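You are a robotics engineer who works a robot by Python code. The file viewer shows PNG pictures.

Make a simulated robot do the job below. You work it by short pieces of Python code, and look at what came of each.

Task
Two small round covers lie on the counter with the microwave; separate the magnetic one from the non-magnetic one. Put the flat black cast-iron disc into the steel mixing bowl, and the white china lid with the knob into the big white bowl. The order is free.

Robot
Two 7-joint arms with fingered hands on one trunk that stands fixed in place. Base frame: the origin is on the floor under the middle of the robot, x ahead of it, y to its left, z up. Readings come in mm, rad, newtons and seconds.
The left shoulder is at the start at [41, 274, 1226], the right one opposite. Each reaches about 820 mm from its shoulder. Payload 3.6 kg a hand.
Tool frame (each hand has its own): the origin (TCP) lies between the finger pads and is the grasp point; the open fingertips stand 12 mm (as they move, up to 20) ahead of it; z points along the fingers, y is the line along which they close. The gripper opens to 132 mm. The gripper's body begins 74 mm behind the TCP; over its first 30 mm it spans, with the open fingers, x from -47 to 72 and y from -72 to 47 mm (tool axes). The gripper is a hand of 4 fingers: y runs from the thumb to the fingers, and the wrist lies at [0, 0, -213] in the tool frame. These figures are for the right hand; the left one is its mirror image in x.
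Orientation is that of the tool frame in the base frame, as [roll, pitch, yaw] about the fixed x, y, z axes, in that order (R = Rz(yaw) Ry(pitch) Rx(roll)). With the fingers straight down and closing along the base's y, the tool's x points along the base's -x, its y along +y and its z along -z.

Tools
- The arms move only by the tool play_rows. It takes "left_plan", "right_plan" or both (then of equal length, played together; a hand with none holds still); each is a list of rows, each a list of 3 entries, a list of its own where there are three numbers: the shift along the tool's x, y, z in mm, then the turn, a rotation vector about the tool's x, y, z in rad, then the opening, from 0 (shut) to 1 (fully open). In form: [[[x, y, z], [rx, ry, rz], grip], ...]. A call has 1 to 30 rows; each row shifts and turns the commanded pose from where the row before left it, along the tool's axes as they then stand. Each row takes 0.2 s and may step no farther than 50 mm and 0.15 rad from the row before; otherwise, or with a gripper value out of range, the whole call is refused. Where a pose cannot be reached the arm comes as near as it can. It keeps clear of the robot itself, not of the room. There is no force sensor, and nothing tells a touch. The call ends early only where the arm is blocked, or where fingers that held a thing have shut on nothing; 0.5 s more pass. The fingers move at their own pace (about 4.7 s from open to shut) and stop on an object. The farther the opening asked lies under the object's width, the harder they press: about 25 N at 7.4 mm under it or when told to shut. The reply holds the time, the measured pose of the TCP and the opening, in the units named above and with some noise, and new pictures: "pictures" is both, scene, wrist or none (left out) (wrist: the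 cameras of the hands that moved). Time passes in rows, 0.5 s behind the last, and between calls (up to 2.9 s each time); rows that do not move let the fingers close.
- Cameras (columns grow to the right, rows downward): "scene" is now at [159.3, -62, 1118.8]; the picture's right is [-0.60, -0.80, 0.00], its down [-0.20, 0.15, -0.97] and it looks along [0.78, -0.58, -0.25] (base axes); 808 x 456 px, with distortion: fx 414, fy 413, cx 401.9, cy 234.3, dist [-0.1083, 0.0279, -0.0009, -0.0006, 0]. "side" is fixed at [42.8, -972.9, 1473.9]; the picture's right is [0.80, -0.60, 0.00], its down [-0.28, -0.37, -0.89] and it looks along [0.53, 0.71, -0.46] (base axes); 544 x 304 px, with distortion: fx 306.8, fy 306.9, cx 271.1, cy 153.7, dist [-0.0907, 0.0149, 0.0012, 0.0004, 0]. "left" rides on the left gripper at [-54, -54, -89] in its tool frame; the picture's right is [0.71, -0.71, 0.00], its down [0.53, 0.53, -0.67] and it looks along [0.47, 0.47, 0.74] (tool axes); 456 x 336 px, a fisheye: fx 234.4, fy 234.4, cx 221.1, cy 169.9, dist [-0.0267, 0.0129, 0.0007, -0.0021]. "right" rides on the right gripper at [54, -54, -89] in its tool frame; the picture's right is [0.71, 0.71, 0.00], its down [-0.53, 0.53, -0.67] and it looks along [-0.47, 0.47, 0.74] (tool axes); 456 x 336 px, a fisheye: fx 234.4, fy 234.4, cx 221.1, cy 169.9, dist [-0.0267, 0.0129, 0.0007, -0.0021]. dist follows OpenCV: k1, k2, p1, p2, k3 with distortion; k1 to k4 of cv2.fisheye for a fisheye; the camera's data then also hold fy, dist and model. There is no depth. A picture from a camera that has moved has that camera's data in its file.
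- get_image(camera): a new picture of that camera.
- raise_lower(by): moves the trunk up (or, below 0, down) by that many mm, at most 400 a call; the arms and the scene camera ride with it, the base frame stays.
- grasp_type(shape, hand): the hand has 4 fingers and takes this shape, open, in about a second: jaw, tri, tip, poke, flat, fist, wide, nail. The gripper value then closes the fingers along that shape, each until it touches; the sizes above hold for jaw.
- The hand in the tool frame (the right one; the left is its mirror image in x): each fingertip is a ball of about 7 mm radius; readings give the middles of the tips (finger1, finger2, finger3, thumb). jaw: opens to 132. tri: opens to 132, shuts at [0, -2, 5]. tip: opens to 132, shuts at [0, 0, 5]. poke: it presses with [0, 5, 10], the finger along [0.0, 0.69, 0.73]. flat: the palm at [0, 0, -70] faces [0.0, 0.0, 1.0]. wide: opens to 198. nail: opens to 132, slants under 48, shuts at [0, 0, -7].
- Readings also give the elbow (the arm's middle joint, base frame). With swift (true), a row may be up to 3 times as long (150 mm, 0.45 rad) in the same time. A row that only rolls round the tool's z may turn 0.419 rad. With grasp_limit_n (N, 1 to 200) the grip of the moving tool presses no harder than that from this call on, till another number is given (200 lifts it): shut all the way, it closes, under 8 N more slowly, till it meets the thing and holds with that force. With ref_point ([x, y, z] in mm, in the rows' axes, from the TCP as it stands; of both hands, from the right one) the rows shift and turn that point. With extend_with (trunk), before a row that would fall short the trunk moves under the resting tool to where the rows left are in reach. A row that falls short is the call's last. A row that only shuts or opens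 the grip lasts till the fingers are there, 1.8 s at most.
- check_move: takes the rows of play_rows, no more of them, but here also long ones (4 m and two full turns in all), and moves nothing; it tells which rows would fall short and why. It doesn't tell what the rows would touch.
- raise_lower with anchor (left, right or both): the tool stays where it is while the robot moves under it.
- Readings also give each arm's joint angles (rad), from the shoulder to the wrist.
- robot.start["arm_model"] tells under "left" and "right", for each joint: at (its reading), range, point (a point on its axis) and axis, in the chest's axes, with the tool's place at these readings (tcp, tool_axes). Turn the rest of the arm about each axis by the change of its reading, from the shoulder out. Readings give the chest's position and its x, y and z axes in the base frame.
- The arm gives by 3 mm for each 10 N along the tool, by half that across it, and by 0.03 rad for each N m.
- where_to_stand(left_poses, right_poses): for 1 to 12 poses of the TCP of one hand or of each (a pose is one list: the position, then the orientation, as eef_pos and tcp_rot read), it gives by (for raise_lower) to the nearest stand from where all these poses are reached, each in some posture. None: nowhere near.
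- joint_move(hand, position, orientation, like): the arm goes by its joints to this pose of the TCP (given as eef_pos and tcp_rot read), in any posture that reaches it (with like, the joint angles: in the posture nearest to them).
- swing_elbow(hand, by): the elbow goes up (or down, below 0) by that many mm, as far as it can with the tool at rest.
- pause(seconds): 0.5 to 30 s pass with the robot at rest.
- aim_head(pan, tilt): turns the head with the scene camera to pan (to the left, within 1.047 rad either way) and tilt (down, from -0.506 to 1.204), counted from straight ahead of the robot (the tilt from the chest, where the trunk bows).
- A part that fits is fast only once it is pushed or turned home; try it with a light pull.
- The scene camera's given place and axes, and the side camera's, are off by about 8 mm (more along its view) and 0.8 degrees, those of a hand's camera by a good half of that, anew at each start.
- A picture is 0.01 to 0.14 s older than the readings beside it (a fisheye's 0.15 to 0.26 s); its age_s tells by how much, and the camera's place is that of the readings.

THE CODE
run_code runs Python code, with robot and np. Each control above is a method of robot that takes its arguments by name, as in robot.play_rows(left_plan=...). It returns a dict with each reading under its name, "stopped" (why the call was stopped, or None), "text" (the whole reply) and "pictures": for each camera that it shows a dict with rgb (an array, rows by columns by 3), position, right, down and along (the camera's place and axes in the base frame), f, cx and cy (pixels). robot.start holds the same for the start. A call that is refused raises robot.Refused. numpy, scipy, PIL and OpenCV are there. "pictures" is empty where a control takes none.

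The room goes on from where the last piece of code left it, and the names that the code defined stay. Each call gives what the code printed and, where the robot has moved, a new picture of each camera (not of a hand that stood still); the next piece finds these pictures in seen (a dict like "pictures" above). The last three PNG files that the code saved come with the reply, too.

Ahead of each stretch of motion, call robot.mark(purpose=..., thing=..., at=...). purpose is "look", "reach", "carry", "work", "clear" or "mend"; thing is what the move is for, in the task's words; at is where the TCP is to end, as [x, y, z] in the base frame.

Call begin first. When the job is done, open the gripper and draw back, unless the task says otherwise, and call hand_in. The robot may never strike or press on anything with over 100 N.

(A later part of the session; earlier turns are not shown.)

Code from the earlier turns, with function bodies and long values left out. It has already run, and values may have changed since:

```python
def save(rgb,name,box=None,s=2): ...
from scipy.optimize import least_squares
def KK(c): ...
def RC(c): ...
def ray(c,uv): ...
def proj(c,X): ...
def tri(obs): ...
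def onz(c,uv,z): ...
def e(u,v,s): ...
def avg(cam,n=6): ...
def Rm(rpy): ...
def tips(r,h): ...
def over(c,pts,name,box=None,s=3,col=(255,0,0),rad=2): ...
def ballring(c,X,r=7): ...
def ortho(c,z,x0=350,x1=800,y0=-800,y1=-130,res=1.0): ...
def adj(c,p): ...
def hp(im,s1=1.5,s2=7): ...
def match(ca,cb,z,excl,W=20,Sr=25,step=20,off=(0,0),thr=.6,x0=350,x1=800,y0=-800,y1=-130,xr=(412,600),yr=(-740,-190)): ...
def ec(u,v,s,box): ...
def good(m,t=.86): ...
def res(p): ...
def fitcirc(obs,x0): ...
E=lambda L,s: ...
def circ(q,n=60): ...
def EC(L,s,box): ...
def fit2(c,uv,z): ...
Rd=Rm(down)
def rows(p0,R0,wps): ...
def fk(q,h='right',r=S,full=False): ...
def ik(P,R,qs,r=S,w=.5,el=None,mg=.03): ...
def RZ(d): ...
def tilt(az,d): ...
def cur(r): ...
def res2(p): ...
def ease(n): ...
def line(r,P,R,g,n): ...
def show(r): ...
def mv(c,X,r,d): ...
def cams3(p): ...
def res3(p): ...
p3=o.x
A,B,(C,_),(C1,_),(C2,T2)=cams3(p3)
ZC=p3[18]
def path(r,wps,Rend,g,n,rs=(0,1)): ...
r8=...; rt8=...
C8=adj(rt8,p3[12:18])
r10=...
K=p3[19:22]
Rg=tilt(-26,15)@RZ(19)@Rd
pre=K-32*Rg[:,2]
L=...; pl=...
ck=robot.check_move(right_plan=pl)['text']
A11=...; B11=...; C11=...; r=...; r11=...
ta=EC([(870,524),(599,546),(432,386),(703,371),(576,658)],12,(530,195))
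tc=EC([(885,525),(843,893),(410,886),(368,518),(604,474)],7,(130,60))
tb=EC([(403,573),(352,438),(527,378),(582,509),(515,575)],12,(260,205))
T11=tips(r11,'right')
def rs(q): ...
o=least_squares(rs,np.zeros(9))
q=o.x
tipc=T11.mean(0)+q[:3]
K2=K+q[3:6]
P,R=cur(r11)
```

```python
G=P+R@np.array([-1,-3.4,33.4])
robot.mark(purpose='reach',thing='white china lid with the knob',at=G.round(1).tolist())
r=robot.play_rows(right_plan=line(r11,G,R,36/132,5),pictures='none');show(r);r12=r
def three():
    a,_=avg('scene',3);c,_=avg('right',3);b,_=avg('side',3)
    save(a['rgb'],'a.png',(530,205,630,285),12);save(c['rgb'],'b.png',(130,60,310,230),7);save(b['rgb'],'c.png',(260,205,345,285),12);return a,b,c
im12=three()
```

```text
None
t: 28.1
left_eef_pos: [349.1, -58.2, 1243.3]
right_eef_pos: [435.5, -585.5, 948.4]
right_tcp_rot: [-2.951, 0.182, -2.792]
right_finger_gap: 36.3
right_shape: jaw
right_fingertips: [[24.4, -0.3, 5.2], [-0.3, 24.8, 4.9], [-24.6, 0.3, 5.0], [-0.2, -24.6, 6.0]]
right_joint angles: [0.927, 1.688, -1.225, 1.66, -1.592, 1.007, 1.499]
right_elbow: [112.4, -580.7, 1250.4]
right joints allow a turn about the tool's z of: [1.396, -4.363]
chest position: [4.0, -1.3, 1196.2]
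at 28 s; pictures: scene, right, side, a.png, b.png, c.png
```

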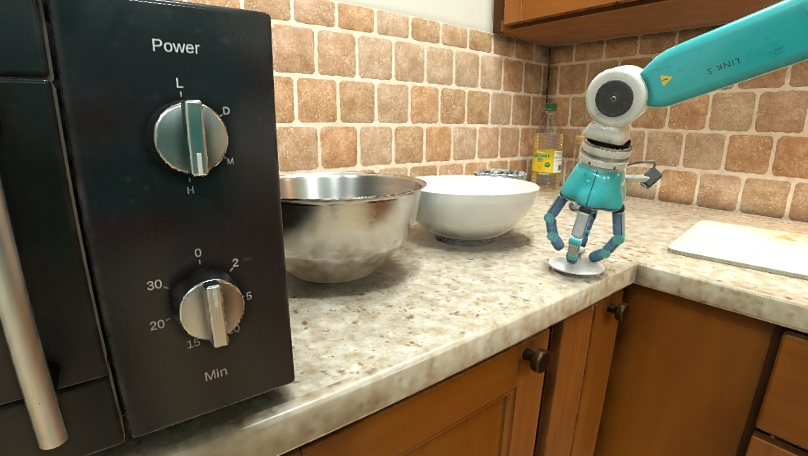

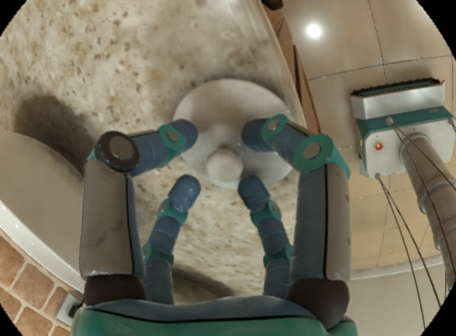

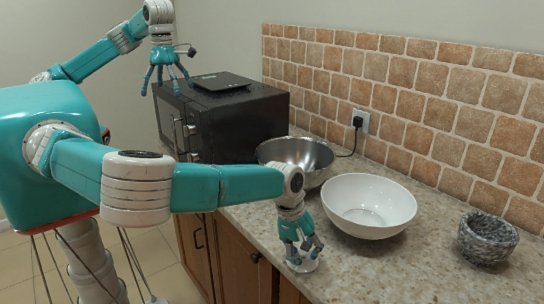

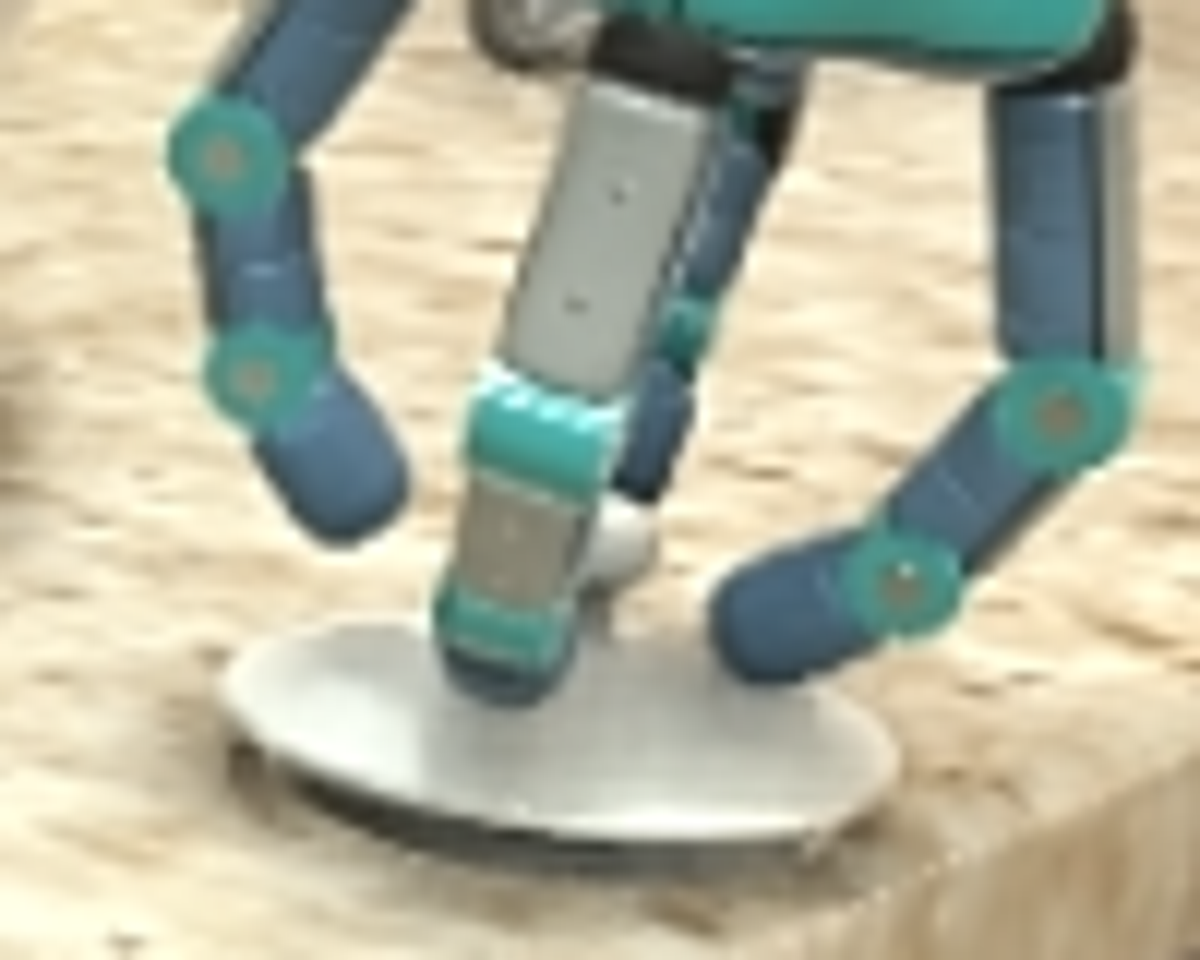

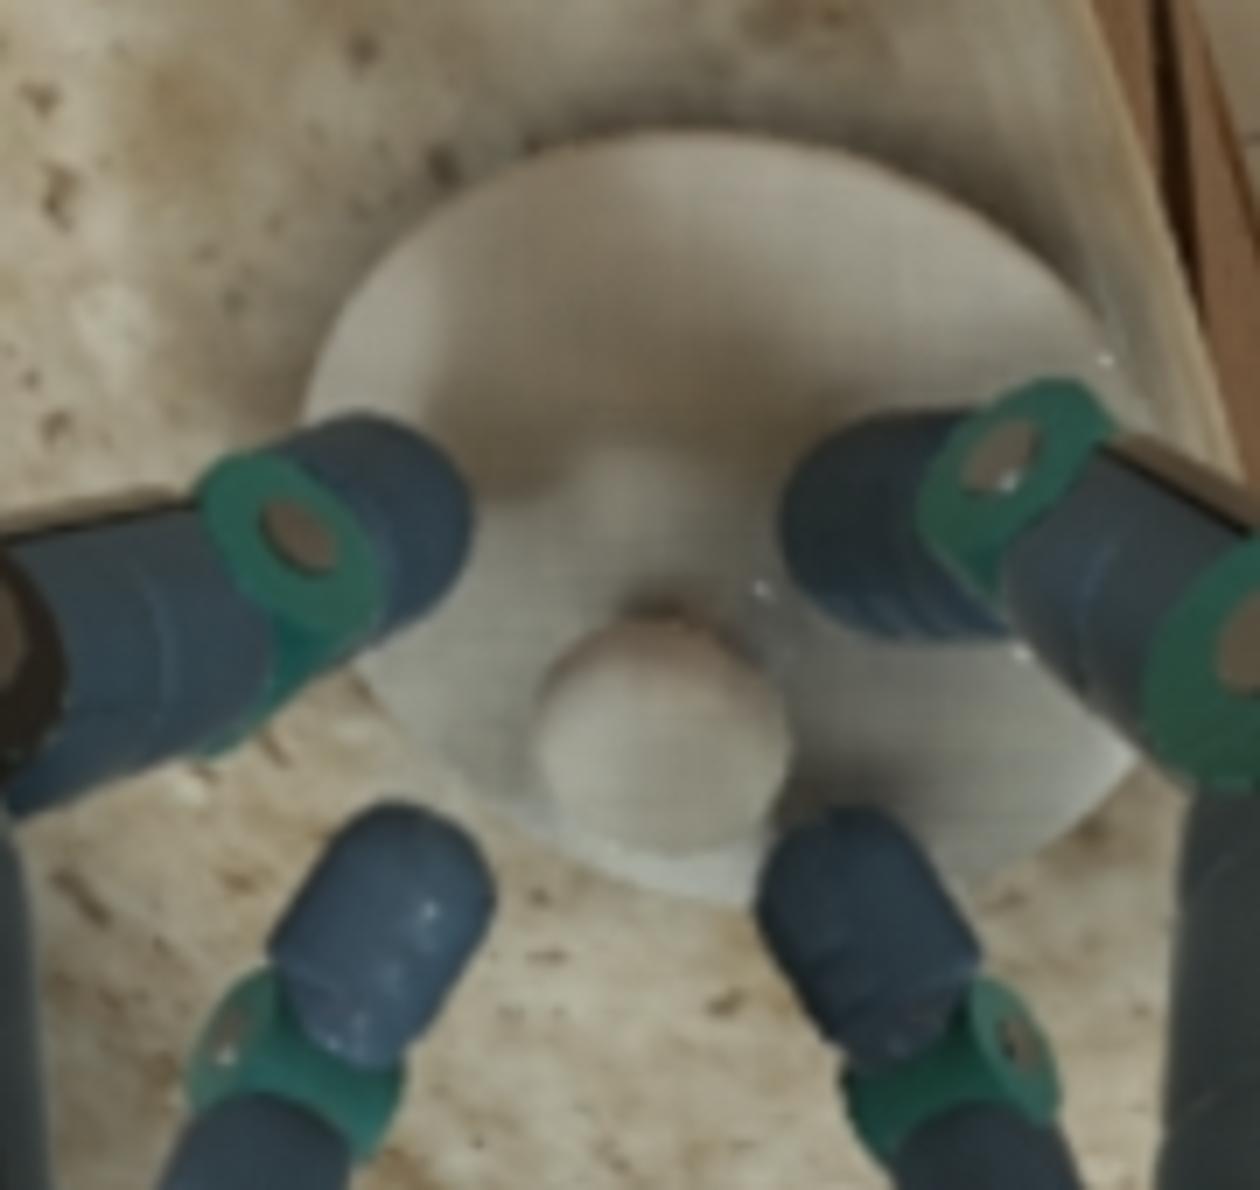

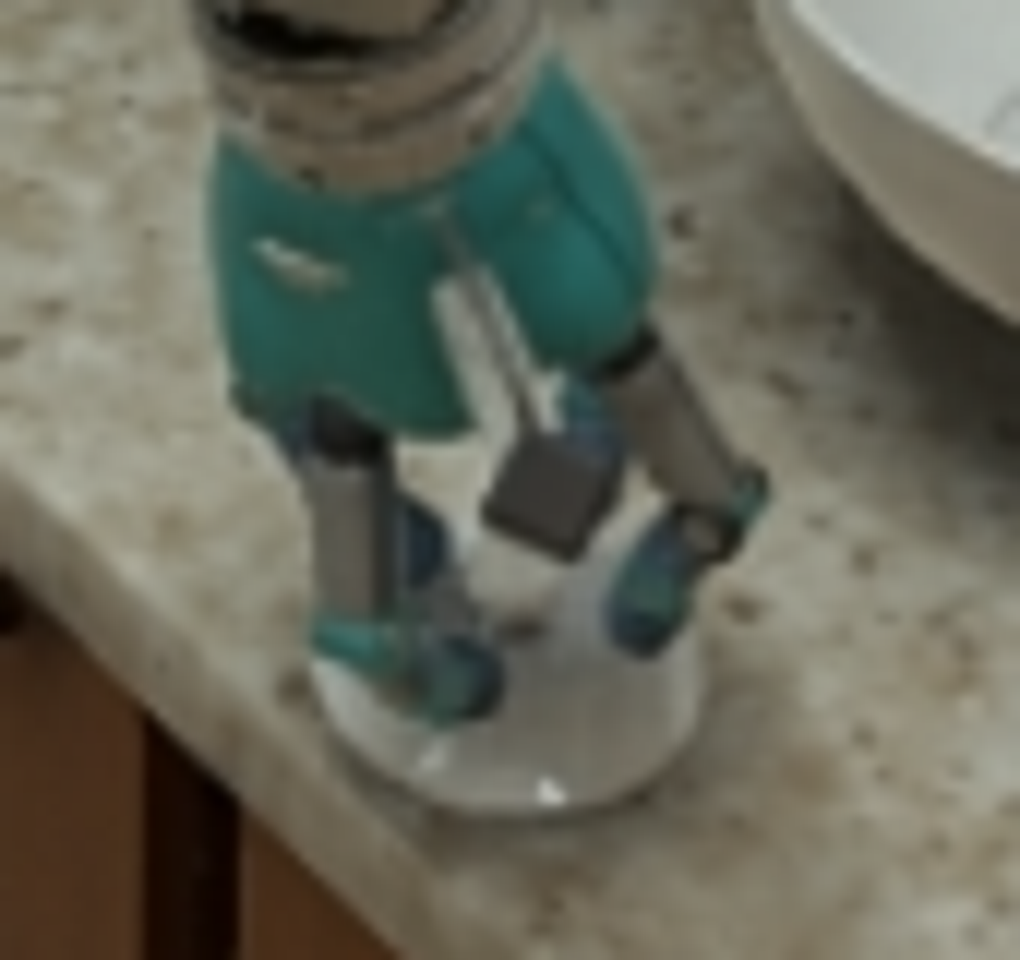

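```python
robot.mark(purpose='reach',thing='white china lid with the knob',at=[434,-585,947])
r=robot.play_rows(right_plan=[[[1.6,1.6,1.2],[0,0,0],0],[[0,0,0],[0,0,0],0]]+[[[0,0,0],[0,0,0],0]]*4,grasp_limit_n=7.5,pictures='none');show(r);r13=r
im13=three()
```

```text
None
t: 29.7
left_eef_pos: [348.8, -58.0, 1243.4]
right_eef_pos: [432.5, -584.8, 947.1]
right_tcp_rot: [-2.951, 0.182, -2.792]
right_finger_gap: 16.8
right_shape: jaw
right_fingertips: [[14.0, 0.6, 5.7], [0.1, 12.3, 5.2], [-13.6, -0.3, 5.1], [-0.5, -17.2, 6.1]]
right_joint angles: [0.922, 1.691, -1.227, 1.67, -1.595, 1.002, 1.506]
right_elbow: [108.3, -580.9, 1255.1]
right joints allow a turn about the tool's z of: [1.396, -4.363]
chest position: [3.7, -1.0, 1196.2]
at 30 s; pictures: scene, right, side, a.png, b.png, c.png
```

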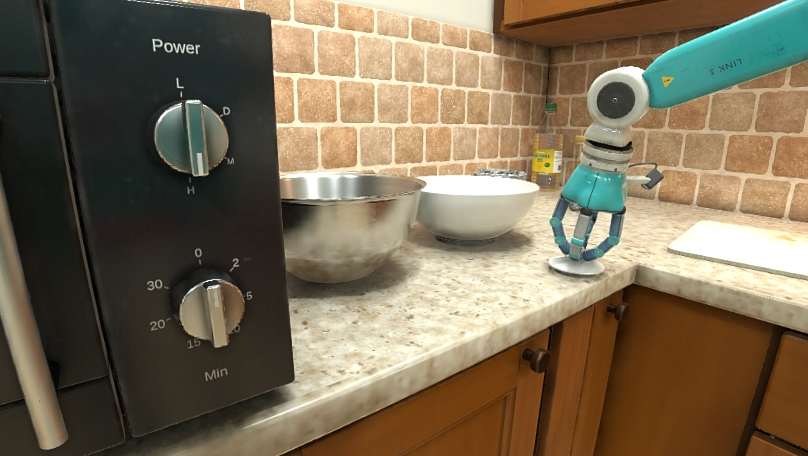

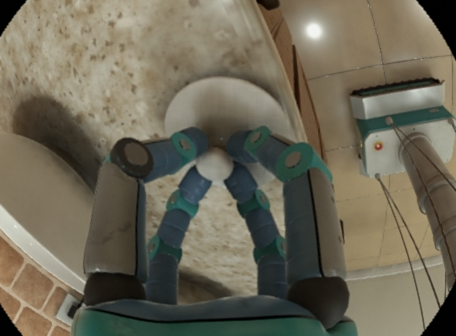

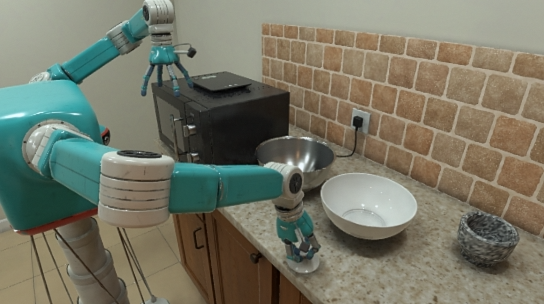

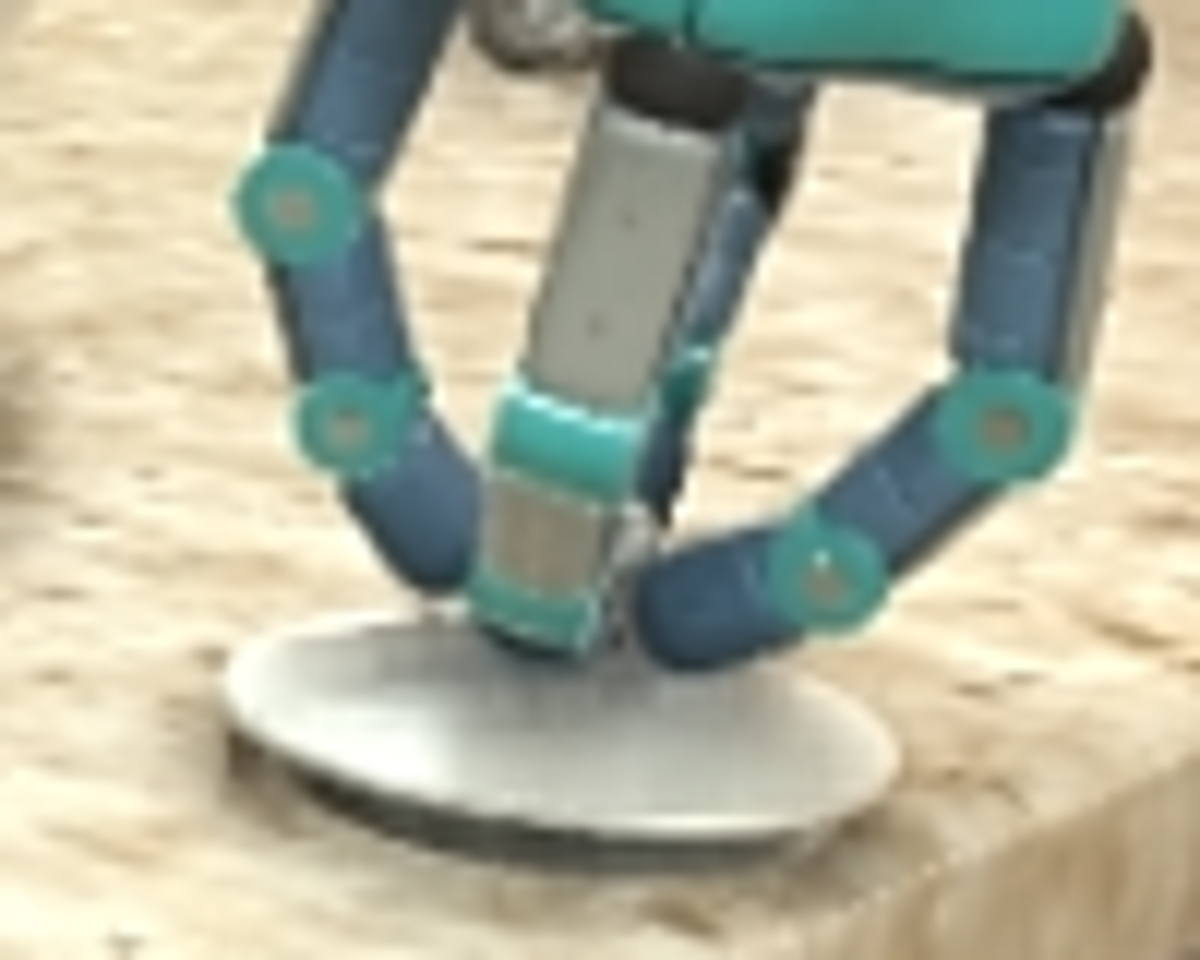

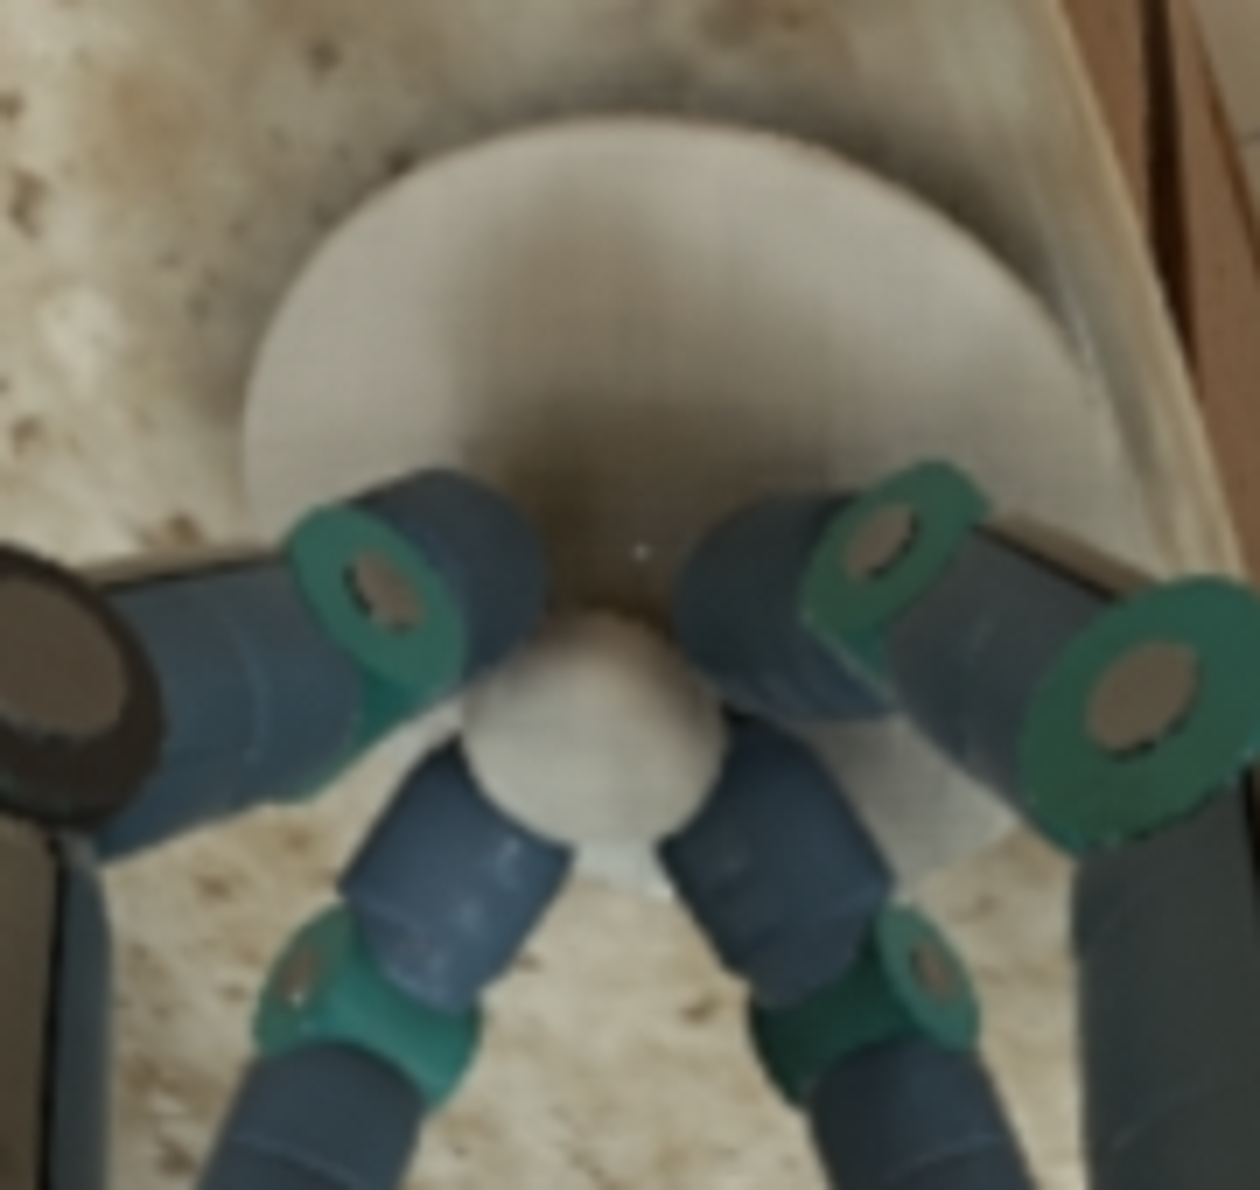

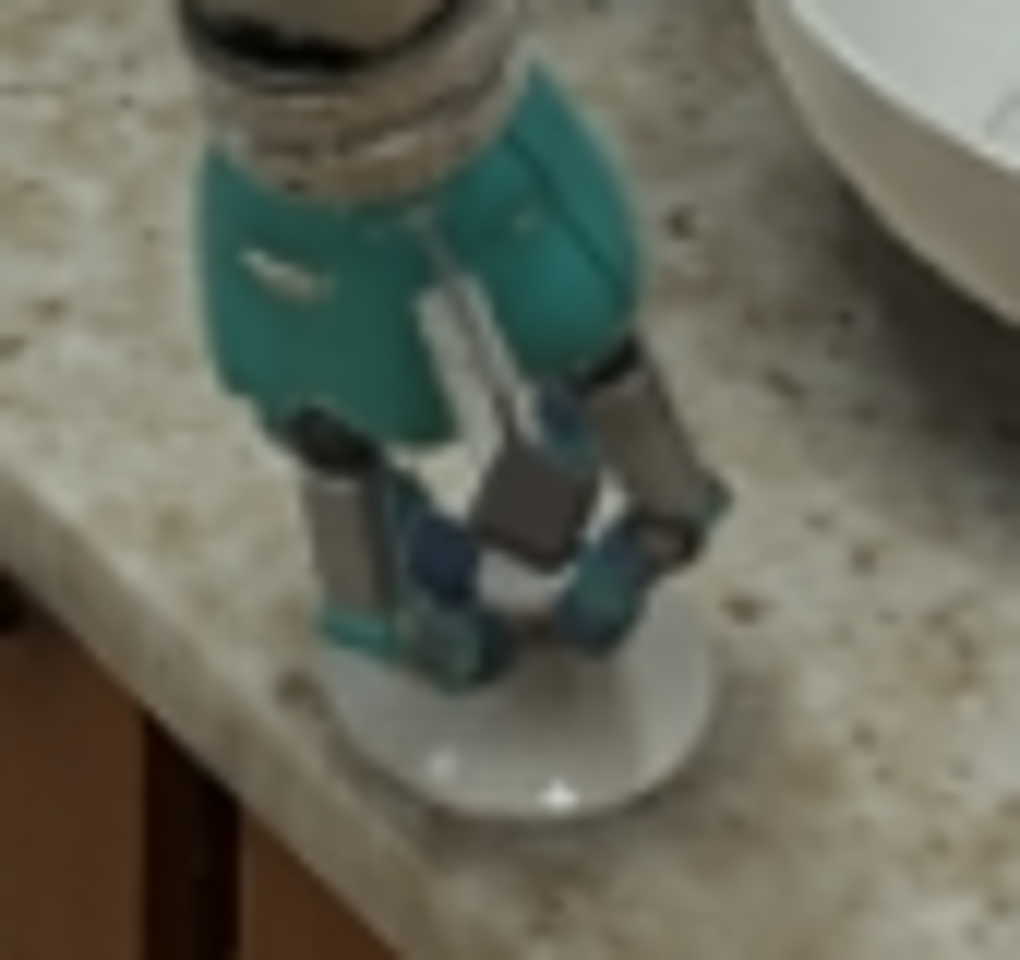

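```python
P,R=cur(r13)
robot.mark(purpose='carry',thing='white china lid with the knob',at=[434,-585,966])
r=robot.play_rows(right_plan=line(r13,P+[1.5,0,19],R,0,4),pictures='none');show(r);r14=r
im14=three()
white=fitcirc([(B,E([(961,580),(1000,530),(1070,518),(1170,540),(1252,620),(1210,672),(1130,686),(1030,658)],3),1),(C,E([(20,330),(50,260),(120,236),(200,272),(60,450),(140,518)],3),1),(A,E([(1079,374),(950,349),(960,391)],2),.2)],[680,-580,1020,135]);print(white)
print(fitcirc([(B,E([(1028,648),(1050,630),(1085,626),(1125,637),(1155,670)],3),1),(C,E([(165,277),(138,315),(150,360),(185,395)],3),1)],[657,-587,932,57]))
```

```text
None
t: 31.0
left_eef_pos: [349.1, -58.3, 1243.3]
right_eef_pos: [434.2, -584.5, 965.9]
right_tcp_rot: [-2.953, 0.182, -2.791]
right_finger_gap: 17.6
right_shape: jaw
right_fingertips: [[14.0, 0.6, 5.7], [0.1, 12.3, 5.2], [-13.6, -0.3, 5.1], [0.1, -17.0, 4.8]]
right_joint angles: [0.946, 1.71, -1.206, 1.676, -1.576, 1.044, 1.496]
right_elbow: [111.4, -578.7, 1257.9]
right joints allow a turn about the tool's z of: [1.396, -4.363]
chest position: [4.0, -1.4, 1196.2]
(array([ 655.71, -586.17, 1016.  ,  123.91]), np.float64(4.491445040926448))
(array([ 657.26, -587.43,  933.78,   57.83]), np.float64(2.4638633227928395))
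at 31 s; pictures: scene, right, side, a.png, b.png, c.png
```

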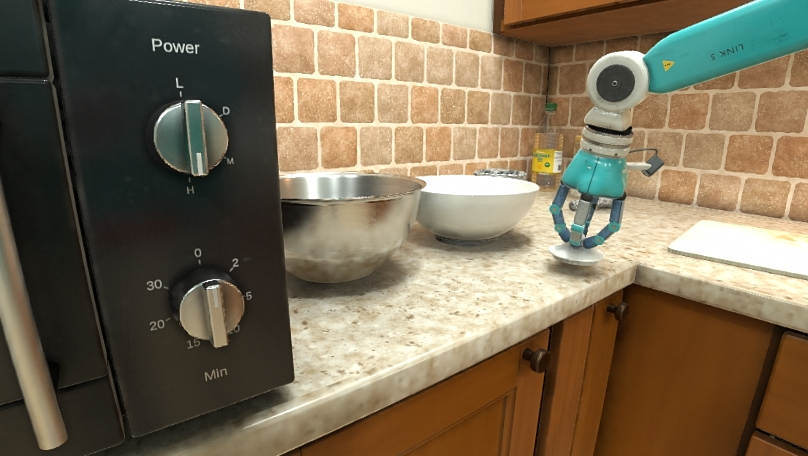

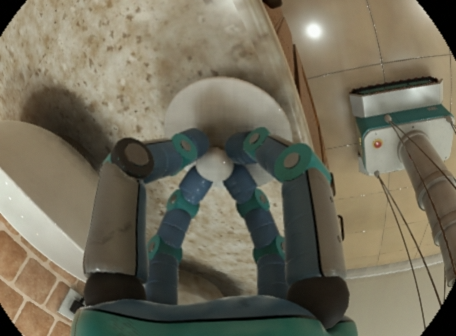

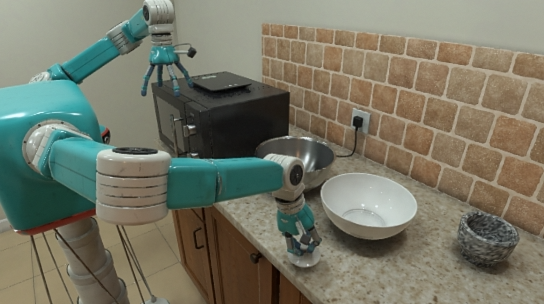

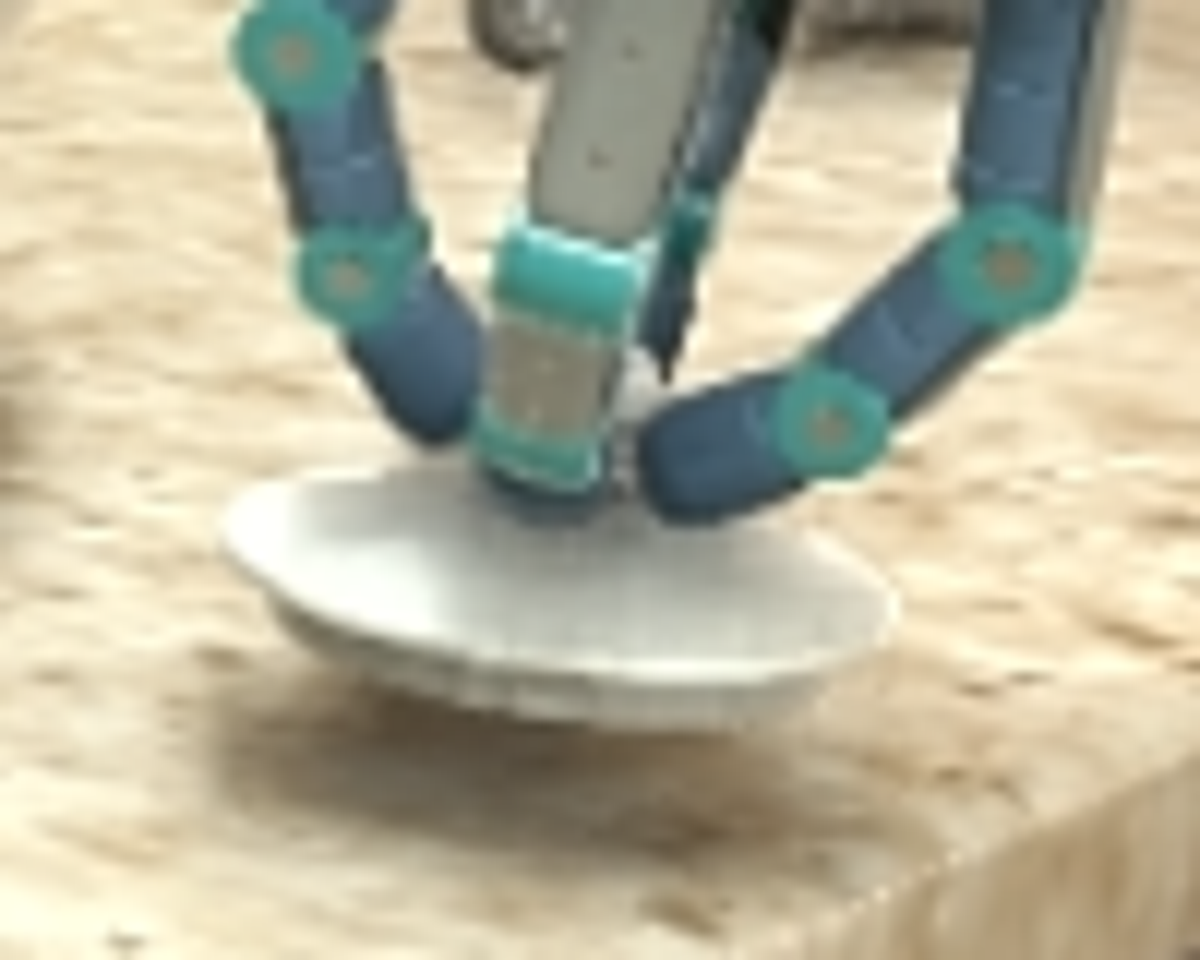

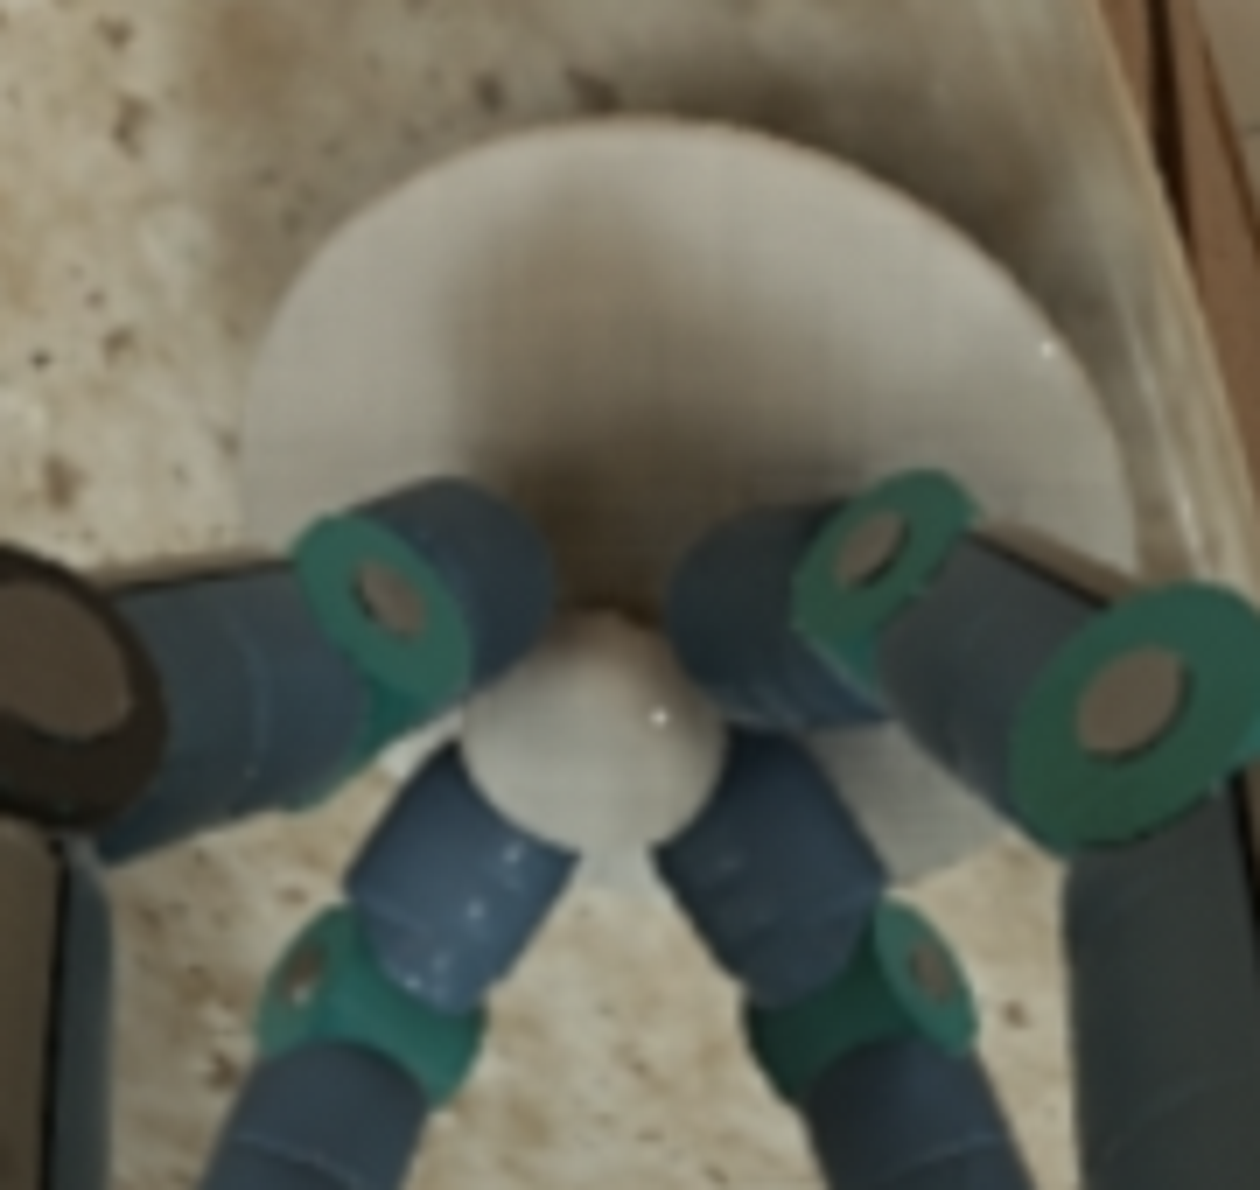

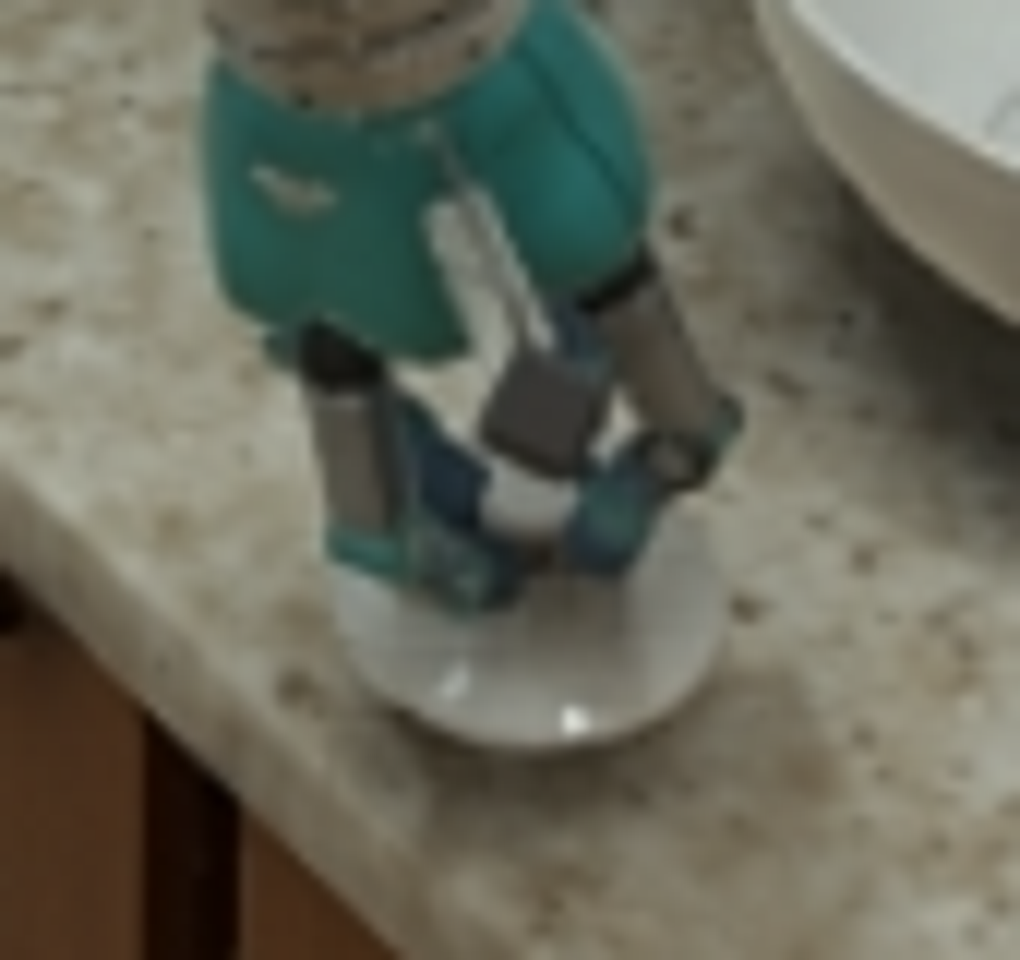

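```python
Rp=tilt(-26,20)@RZ(19)@Rd
print(ik(np.array([636,-578,962.]),Rp,np.array([1.3,.9,-1.2,.5,-1.6,1.1,1.]),r=r14))
pl,L=path(r14,[[446,-584,1020],[475,-583,1066],[535,-581,1080],[595,-579,1064],[625,-578,1022],[636,-578,978]],Rp,0,24,rs=(.2,.8))
ck=robot.check_move(right_plan=pl+[[(Rp.T@[0,0,-18]).tolist(),[0,0,0],0]])['text'];print(ck)
if 'every row' in ck:
    robot.mark(purpose='carry',thing='white china lid with the knob',at=[636,-578,965])
    r=robot.play_rows(right_plan=pl,pictures='none');show(r);r15=r
    rt15,_=avg('right',3);sd15,_=avg('side',3);save(rt15['rgb'],'a.png',None,3);save(sd15['rgb'],'b.png',(305,140,430,250),9)
```

```text
(array([ 1.26,  0.97, -1.23,  0.55, -1.62,  1.14,  1.09]), np.float64(0.0007932788171679943))
every row is in reach
right fingertips at the last pose, as now bent (base frame): [[625.0, -585.0, 951.0], [634.0, -569.0, 951.0], [650.0, -575.0, 957.0], [642.0, -596.0, 958.0]]
None
t: 36.3
left_eef_pos: [349.4, -58.3, 1243.2]
right_eef_pos: [636.9, -579.3, 976.7]
right_tcp_rot: [-2.89, 0.242, -2.776]
right_finger_gap: 17.6
right_shape: jaw
right_fingertips: [[14.0, 0.6, 5.7], [0.1, 12.3, 5.2], [-13.6, -0.3, 5.1], [0.0, -15.7, 4.4]]
right_joint angles: [1.265, 0.983, -1.164, 0.555, -1.674, 1.182, 1.079]
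right_elbow: [293.6, -467.6, 1192.5]
right joints allow a turn about the tool's z of: [1.92, -4.014]
chest position: [4.2, -1.4, 1196.3]
at 36 s; pictures: scene, right, side, a.png, b.png
```

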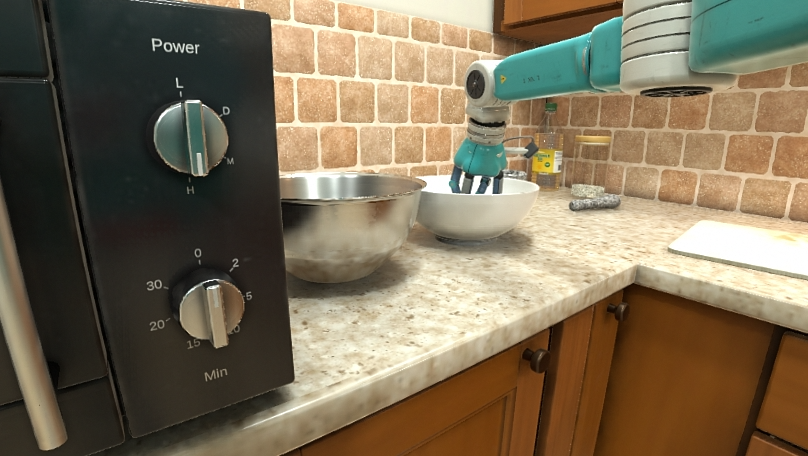

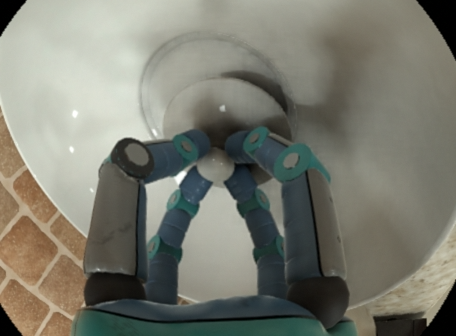

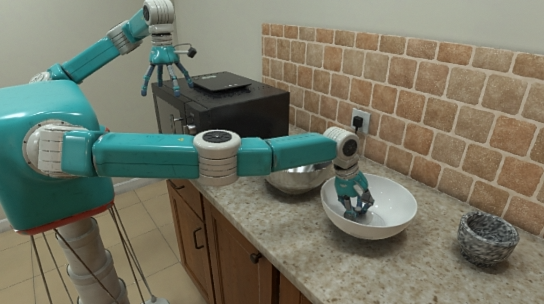

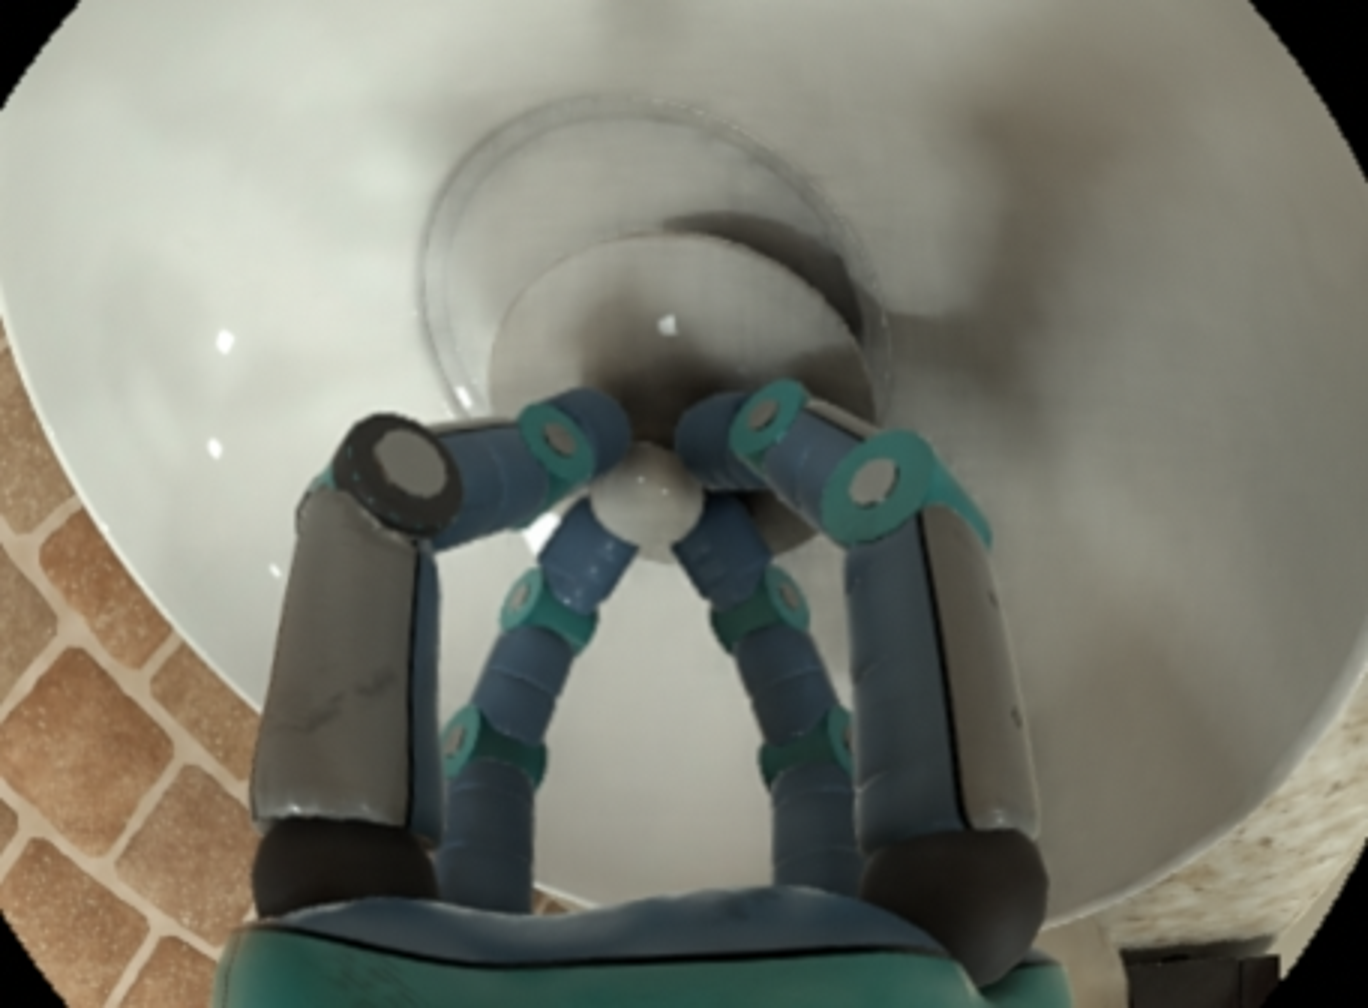

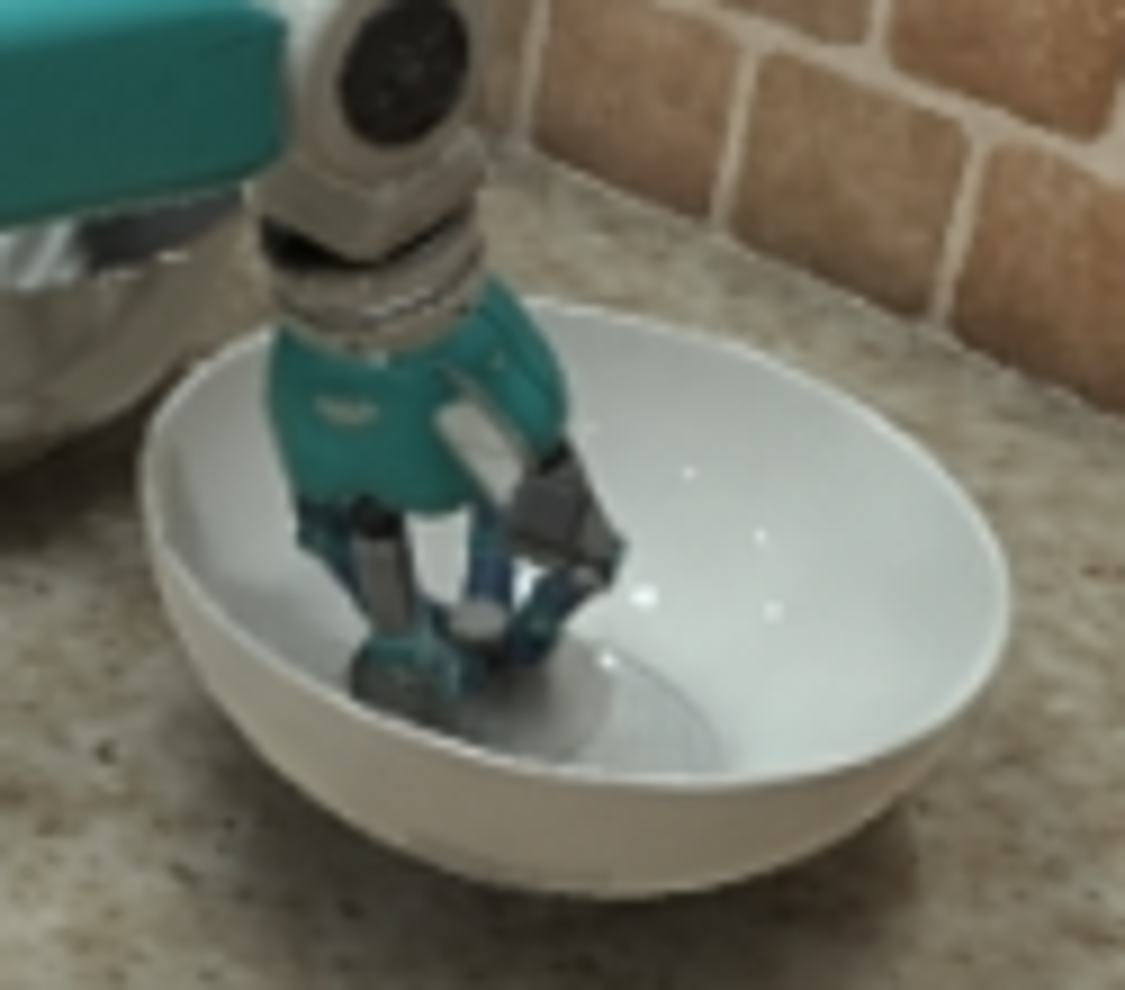

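```python
C15=adj(rt15,p3[12:18])
outer=E([(418,280),(440,190),(500,122),(600,93),(720,118),(820,195),(880,300),(891,370),(445,380)],3)
inner=E([(443,280),(465,200),(520,143),(615,117),(720,141),(810,212),(862,305),(470,380)],3)
rim=E([(0,290),(40,420),(105,535),(200,645),(260,706),(570,900),(1080,905),(1240,815),(1360,670)],3)
print('rim',[fit2(C15,rim,z) for z in (1012,1016)])
for z in (922,925,928,931,934,937):print(z,fit2(C15,outer,z),fit2(C15,inner,z))
lid=E([(489,375),(520,295),(580,250),(650,233),(740,245),(820,295),(870,380),(790,550),(665,562)],3)
for z in (950,954,958):print(z,fit2(C15,lid,z))
```

```text
rim [array([ 664.13, -589.59,  129.49]), array([ 656.84, -593.47,  118.85])]
922 [ 665.19 -589.02   62.3 ] [ 662.72 -589.85   55.2 ]
925 [ 663.25 -590.05   60.96] [ 660.83 -590.87   54.01]
928 [ 661.31 -591.09   59.61] [ 658.95 -591.89   52.81]
931 [ 659.37 -592.13   58.26] [ 657.06 -592.91   51.62]
934 [ 657.42 -593.16   56.91] [ 655.17 -593.93   50.43]
937 [ 655.48 -594.2    55.56] [ 653.28 -594.94   49.23]
950 [ 645.14 -581.03   40.75]
954 [ 642.62 -583.05   39.27]
958 [ 640.1  -585.07   37.8 ]
at 36 s; pictures: none, as the robot has not moved
```

```python
P,R=cur(r15);G=P+[3.5,-2,-17]
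pl=line(r15,G,R,0,6);ck=robot.check_move(right_plan=pl)['text'];print(ck)
if 'every row' in ck:
    robot.mark(purpose='carry',thing='white china lid with the knob',at=G.round(1).tolist())
    r=robot.play_rows(right_plan=pl,pictures='none');show(r);r16=r
    rt16,_=avg('right',3);save(rt16['rgb'],'a.png',(130,30,320,210),6);save(rt15['rgb'],'b.png',(130,30,320,210),6)
```

```text
every row is in reach
right fingertips at the last pose, as now bent (base frame): [[628.0, -587.0, 952.0], [638.0, -571.0, 952.0], [654.0, -577.0, 958.0], [646.0, -597.0, 959.0]]
None
t: 38.0
left_eef_pos: [349.4, -58.3, 1243.2]
right_eef_pos: [640.8, -579.6, 960.8]
right_tcp_rot: [-2.89, 0.242, -2.776]
right_finger_gap: 16.7
right_shape: jaw
right_fingertips: [[14.0, 0.6, 5.7], [0.4, 13.2, 4.8], [-14.1, 0.1, 6.0], [0.0, -15.7, 4.4]]
right_joint angles: [1.26, 0.92, -1.159, 0.44, -1.665, 1.152, 1.016]
right_elbow: [304.2, -453.7, 1185.7]
right joints allow a turn about the tool's z of: [1.92, -4.014]
chest position: [4.3, -1.4, 1196.3]
at 38 s; pictures: scene, right, side, a.png, b.png
```

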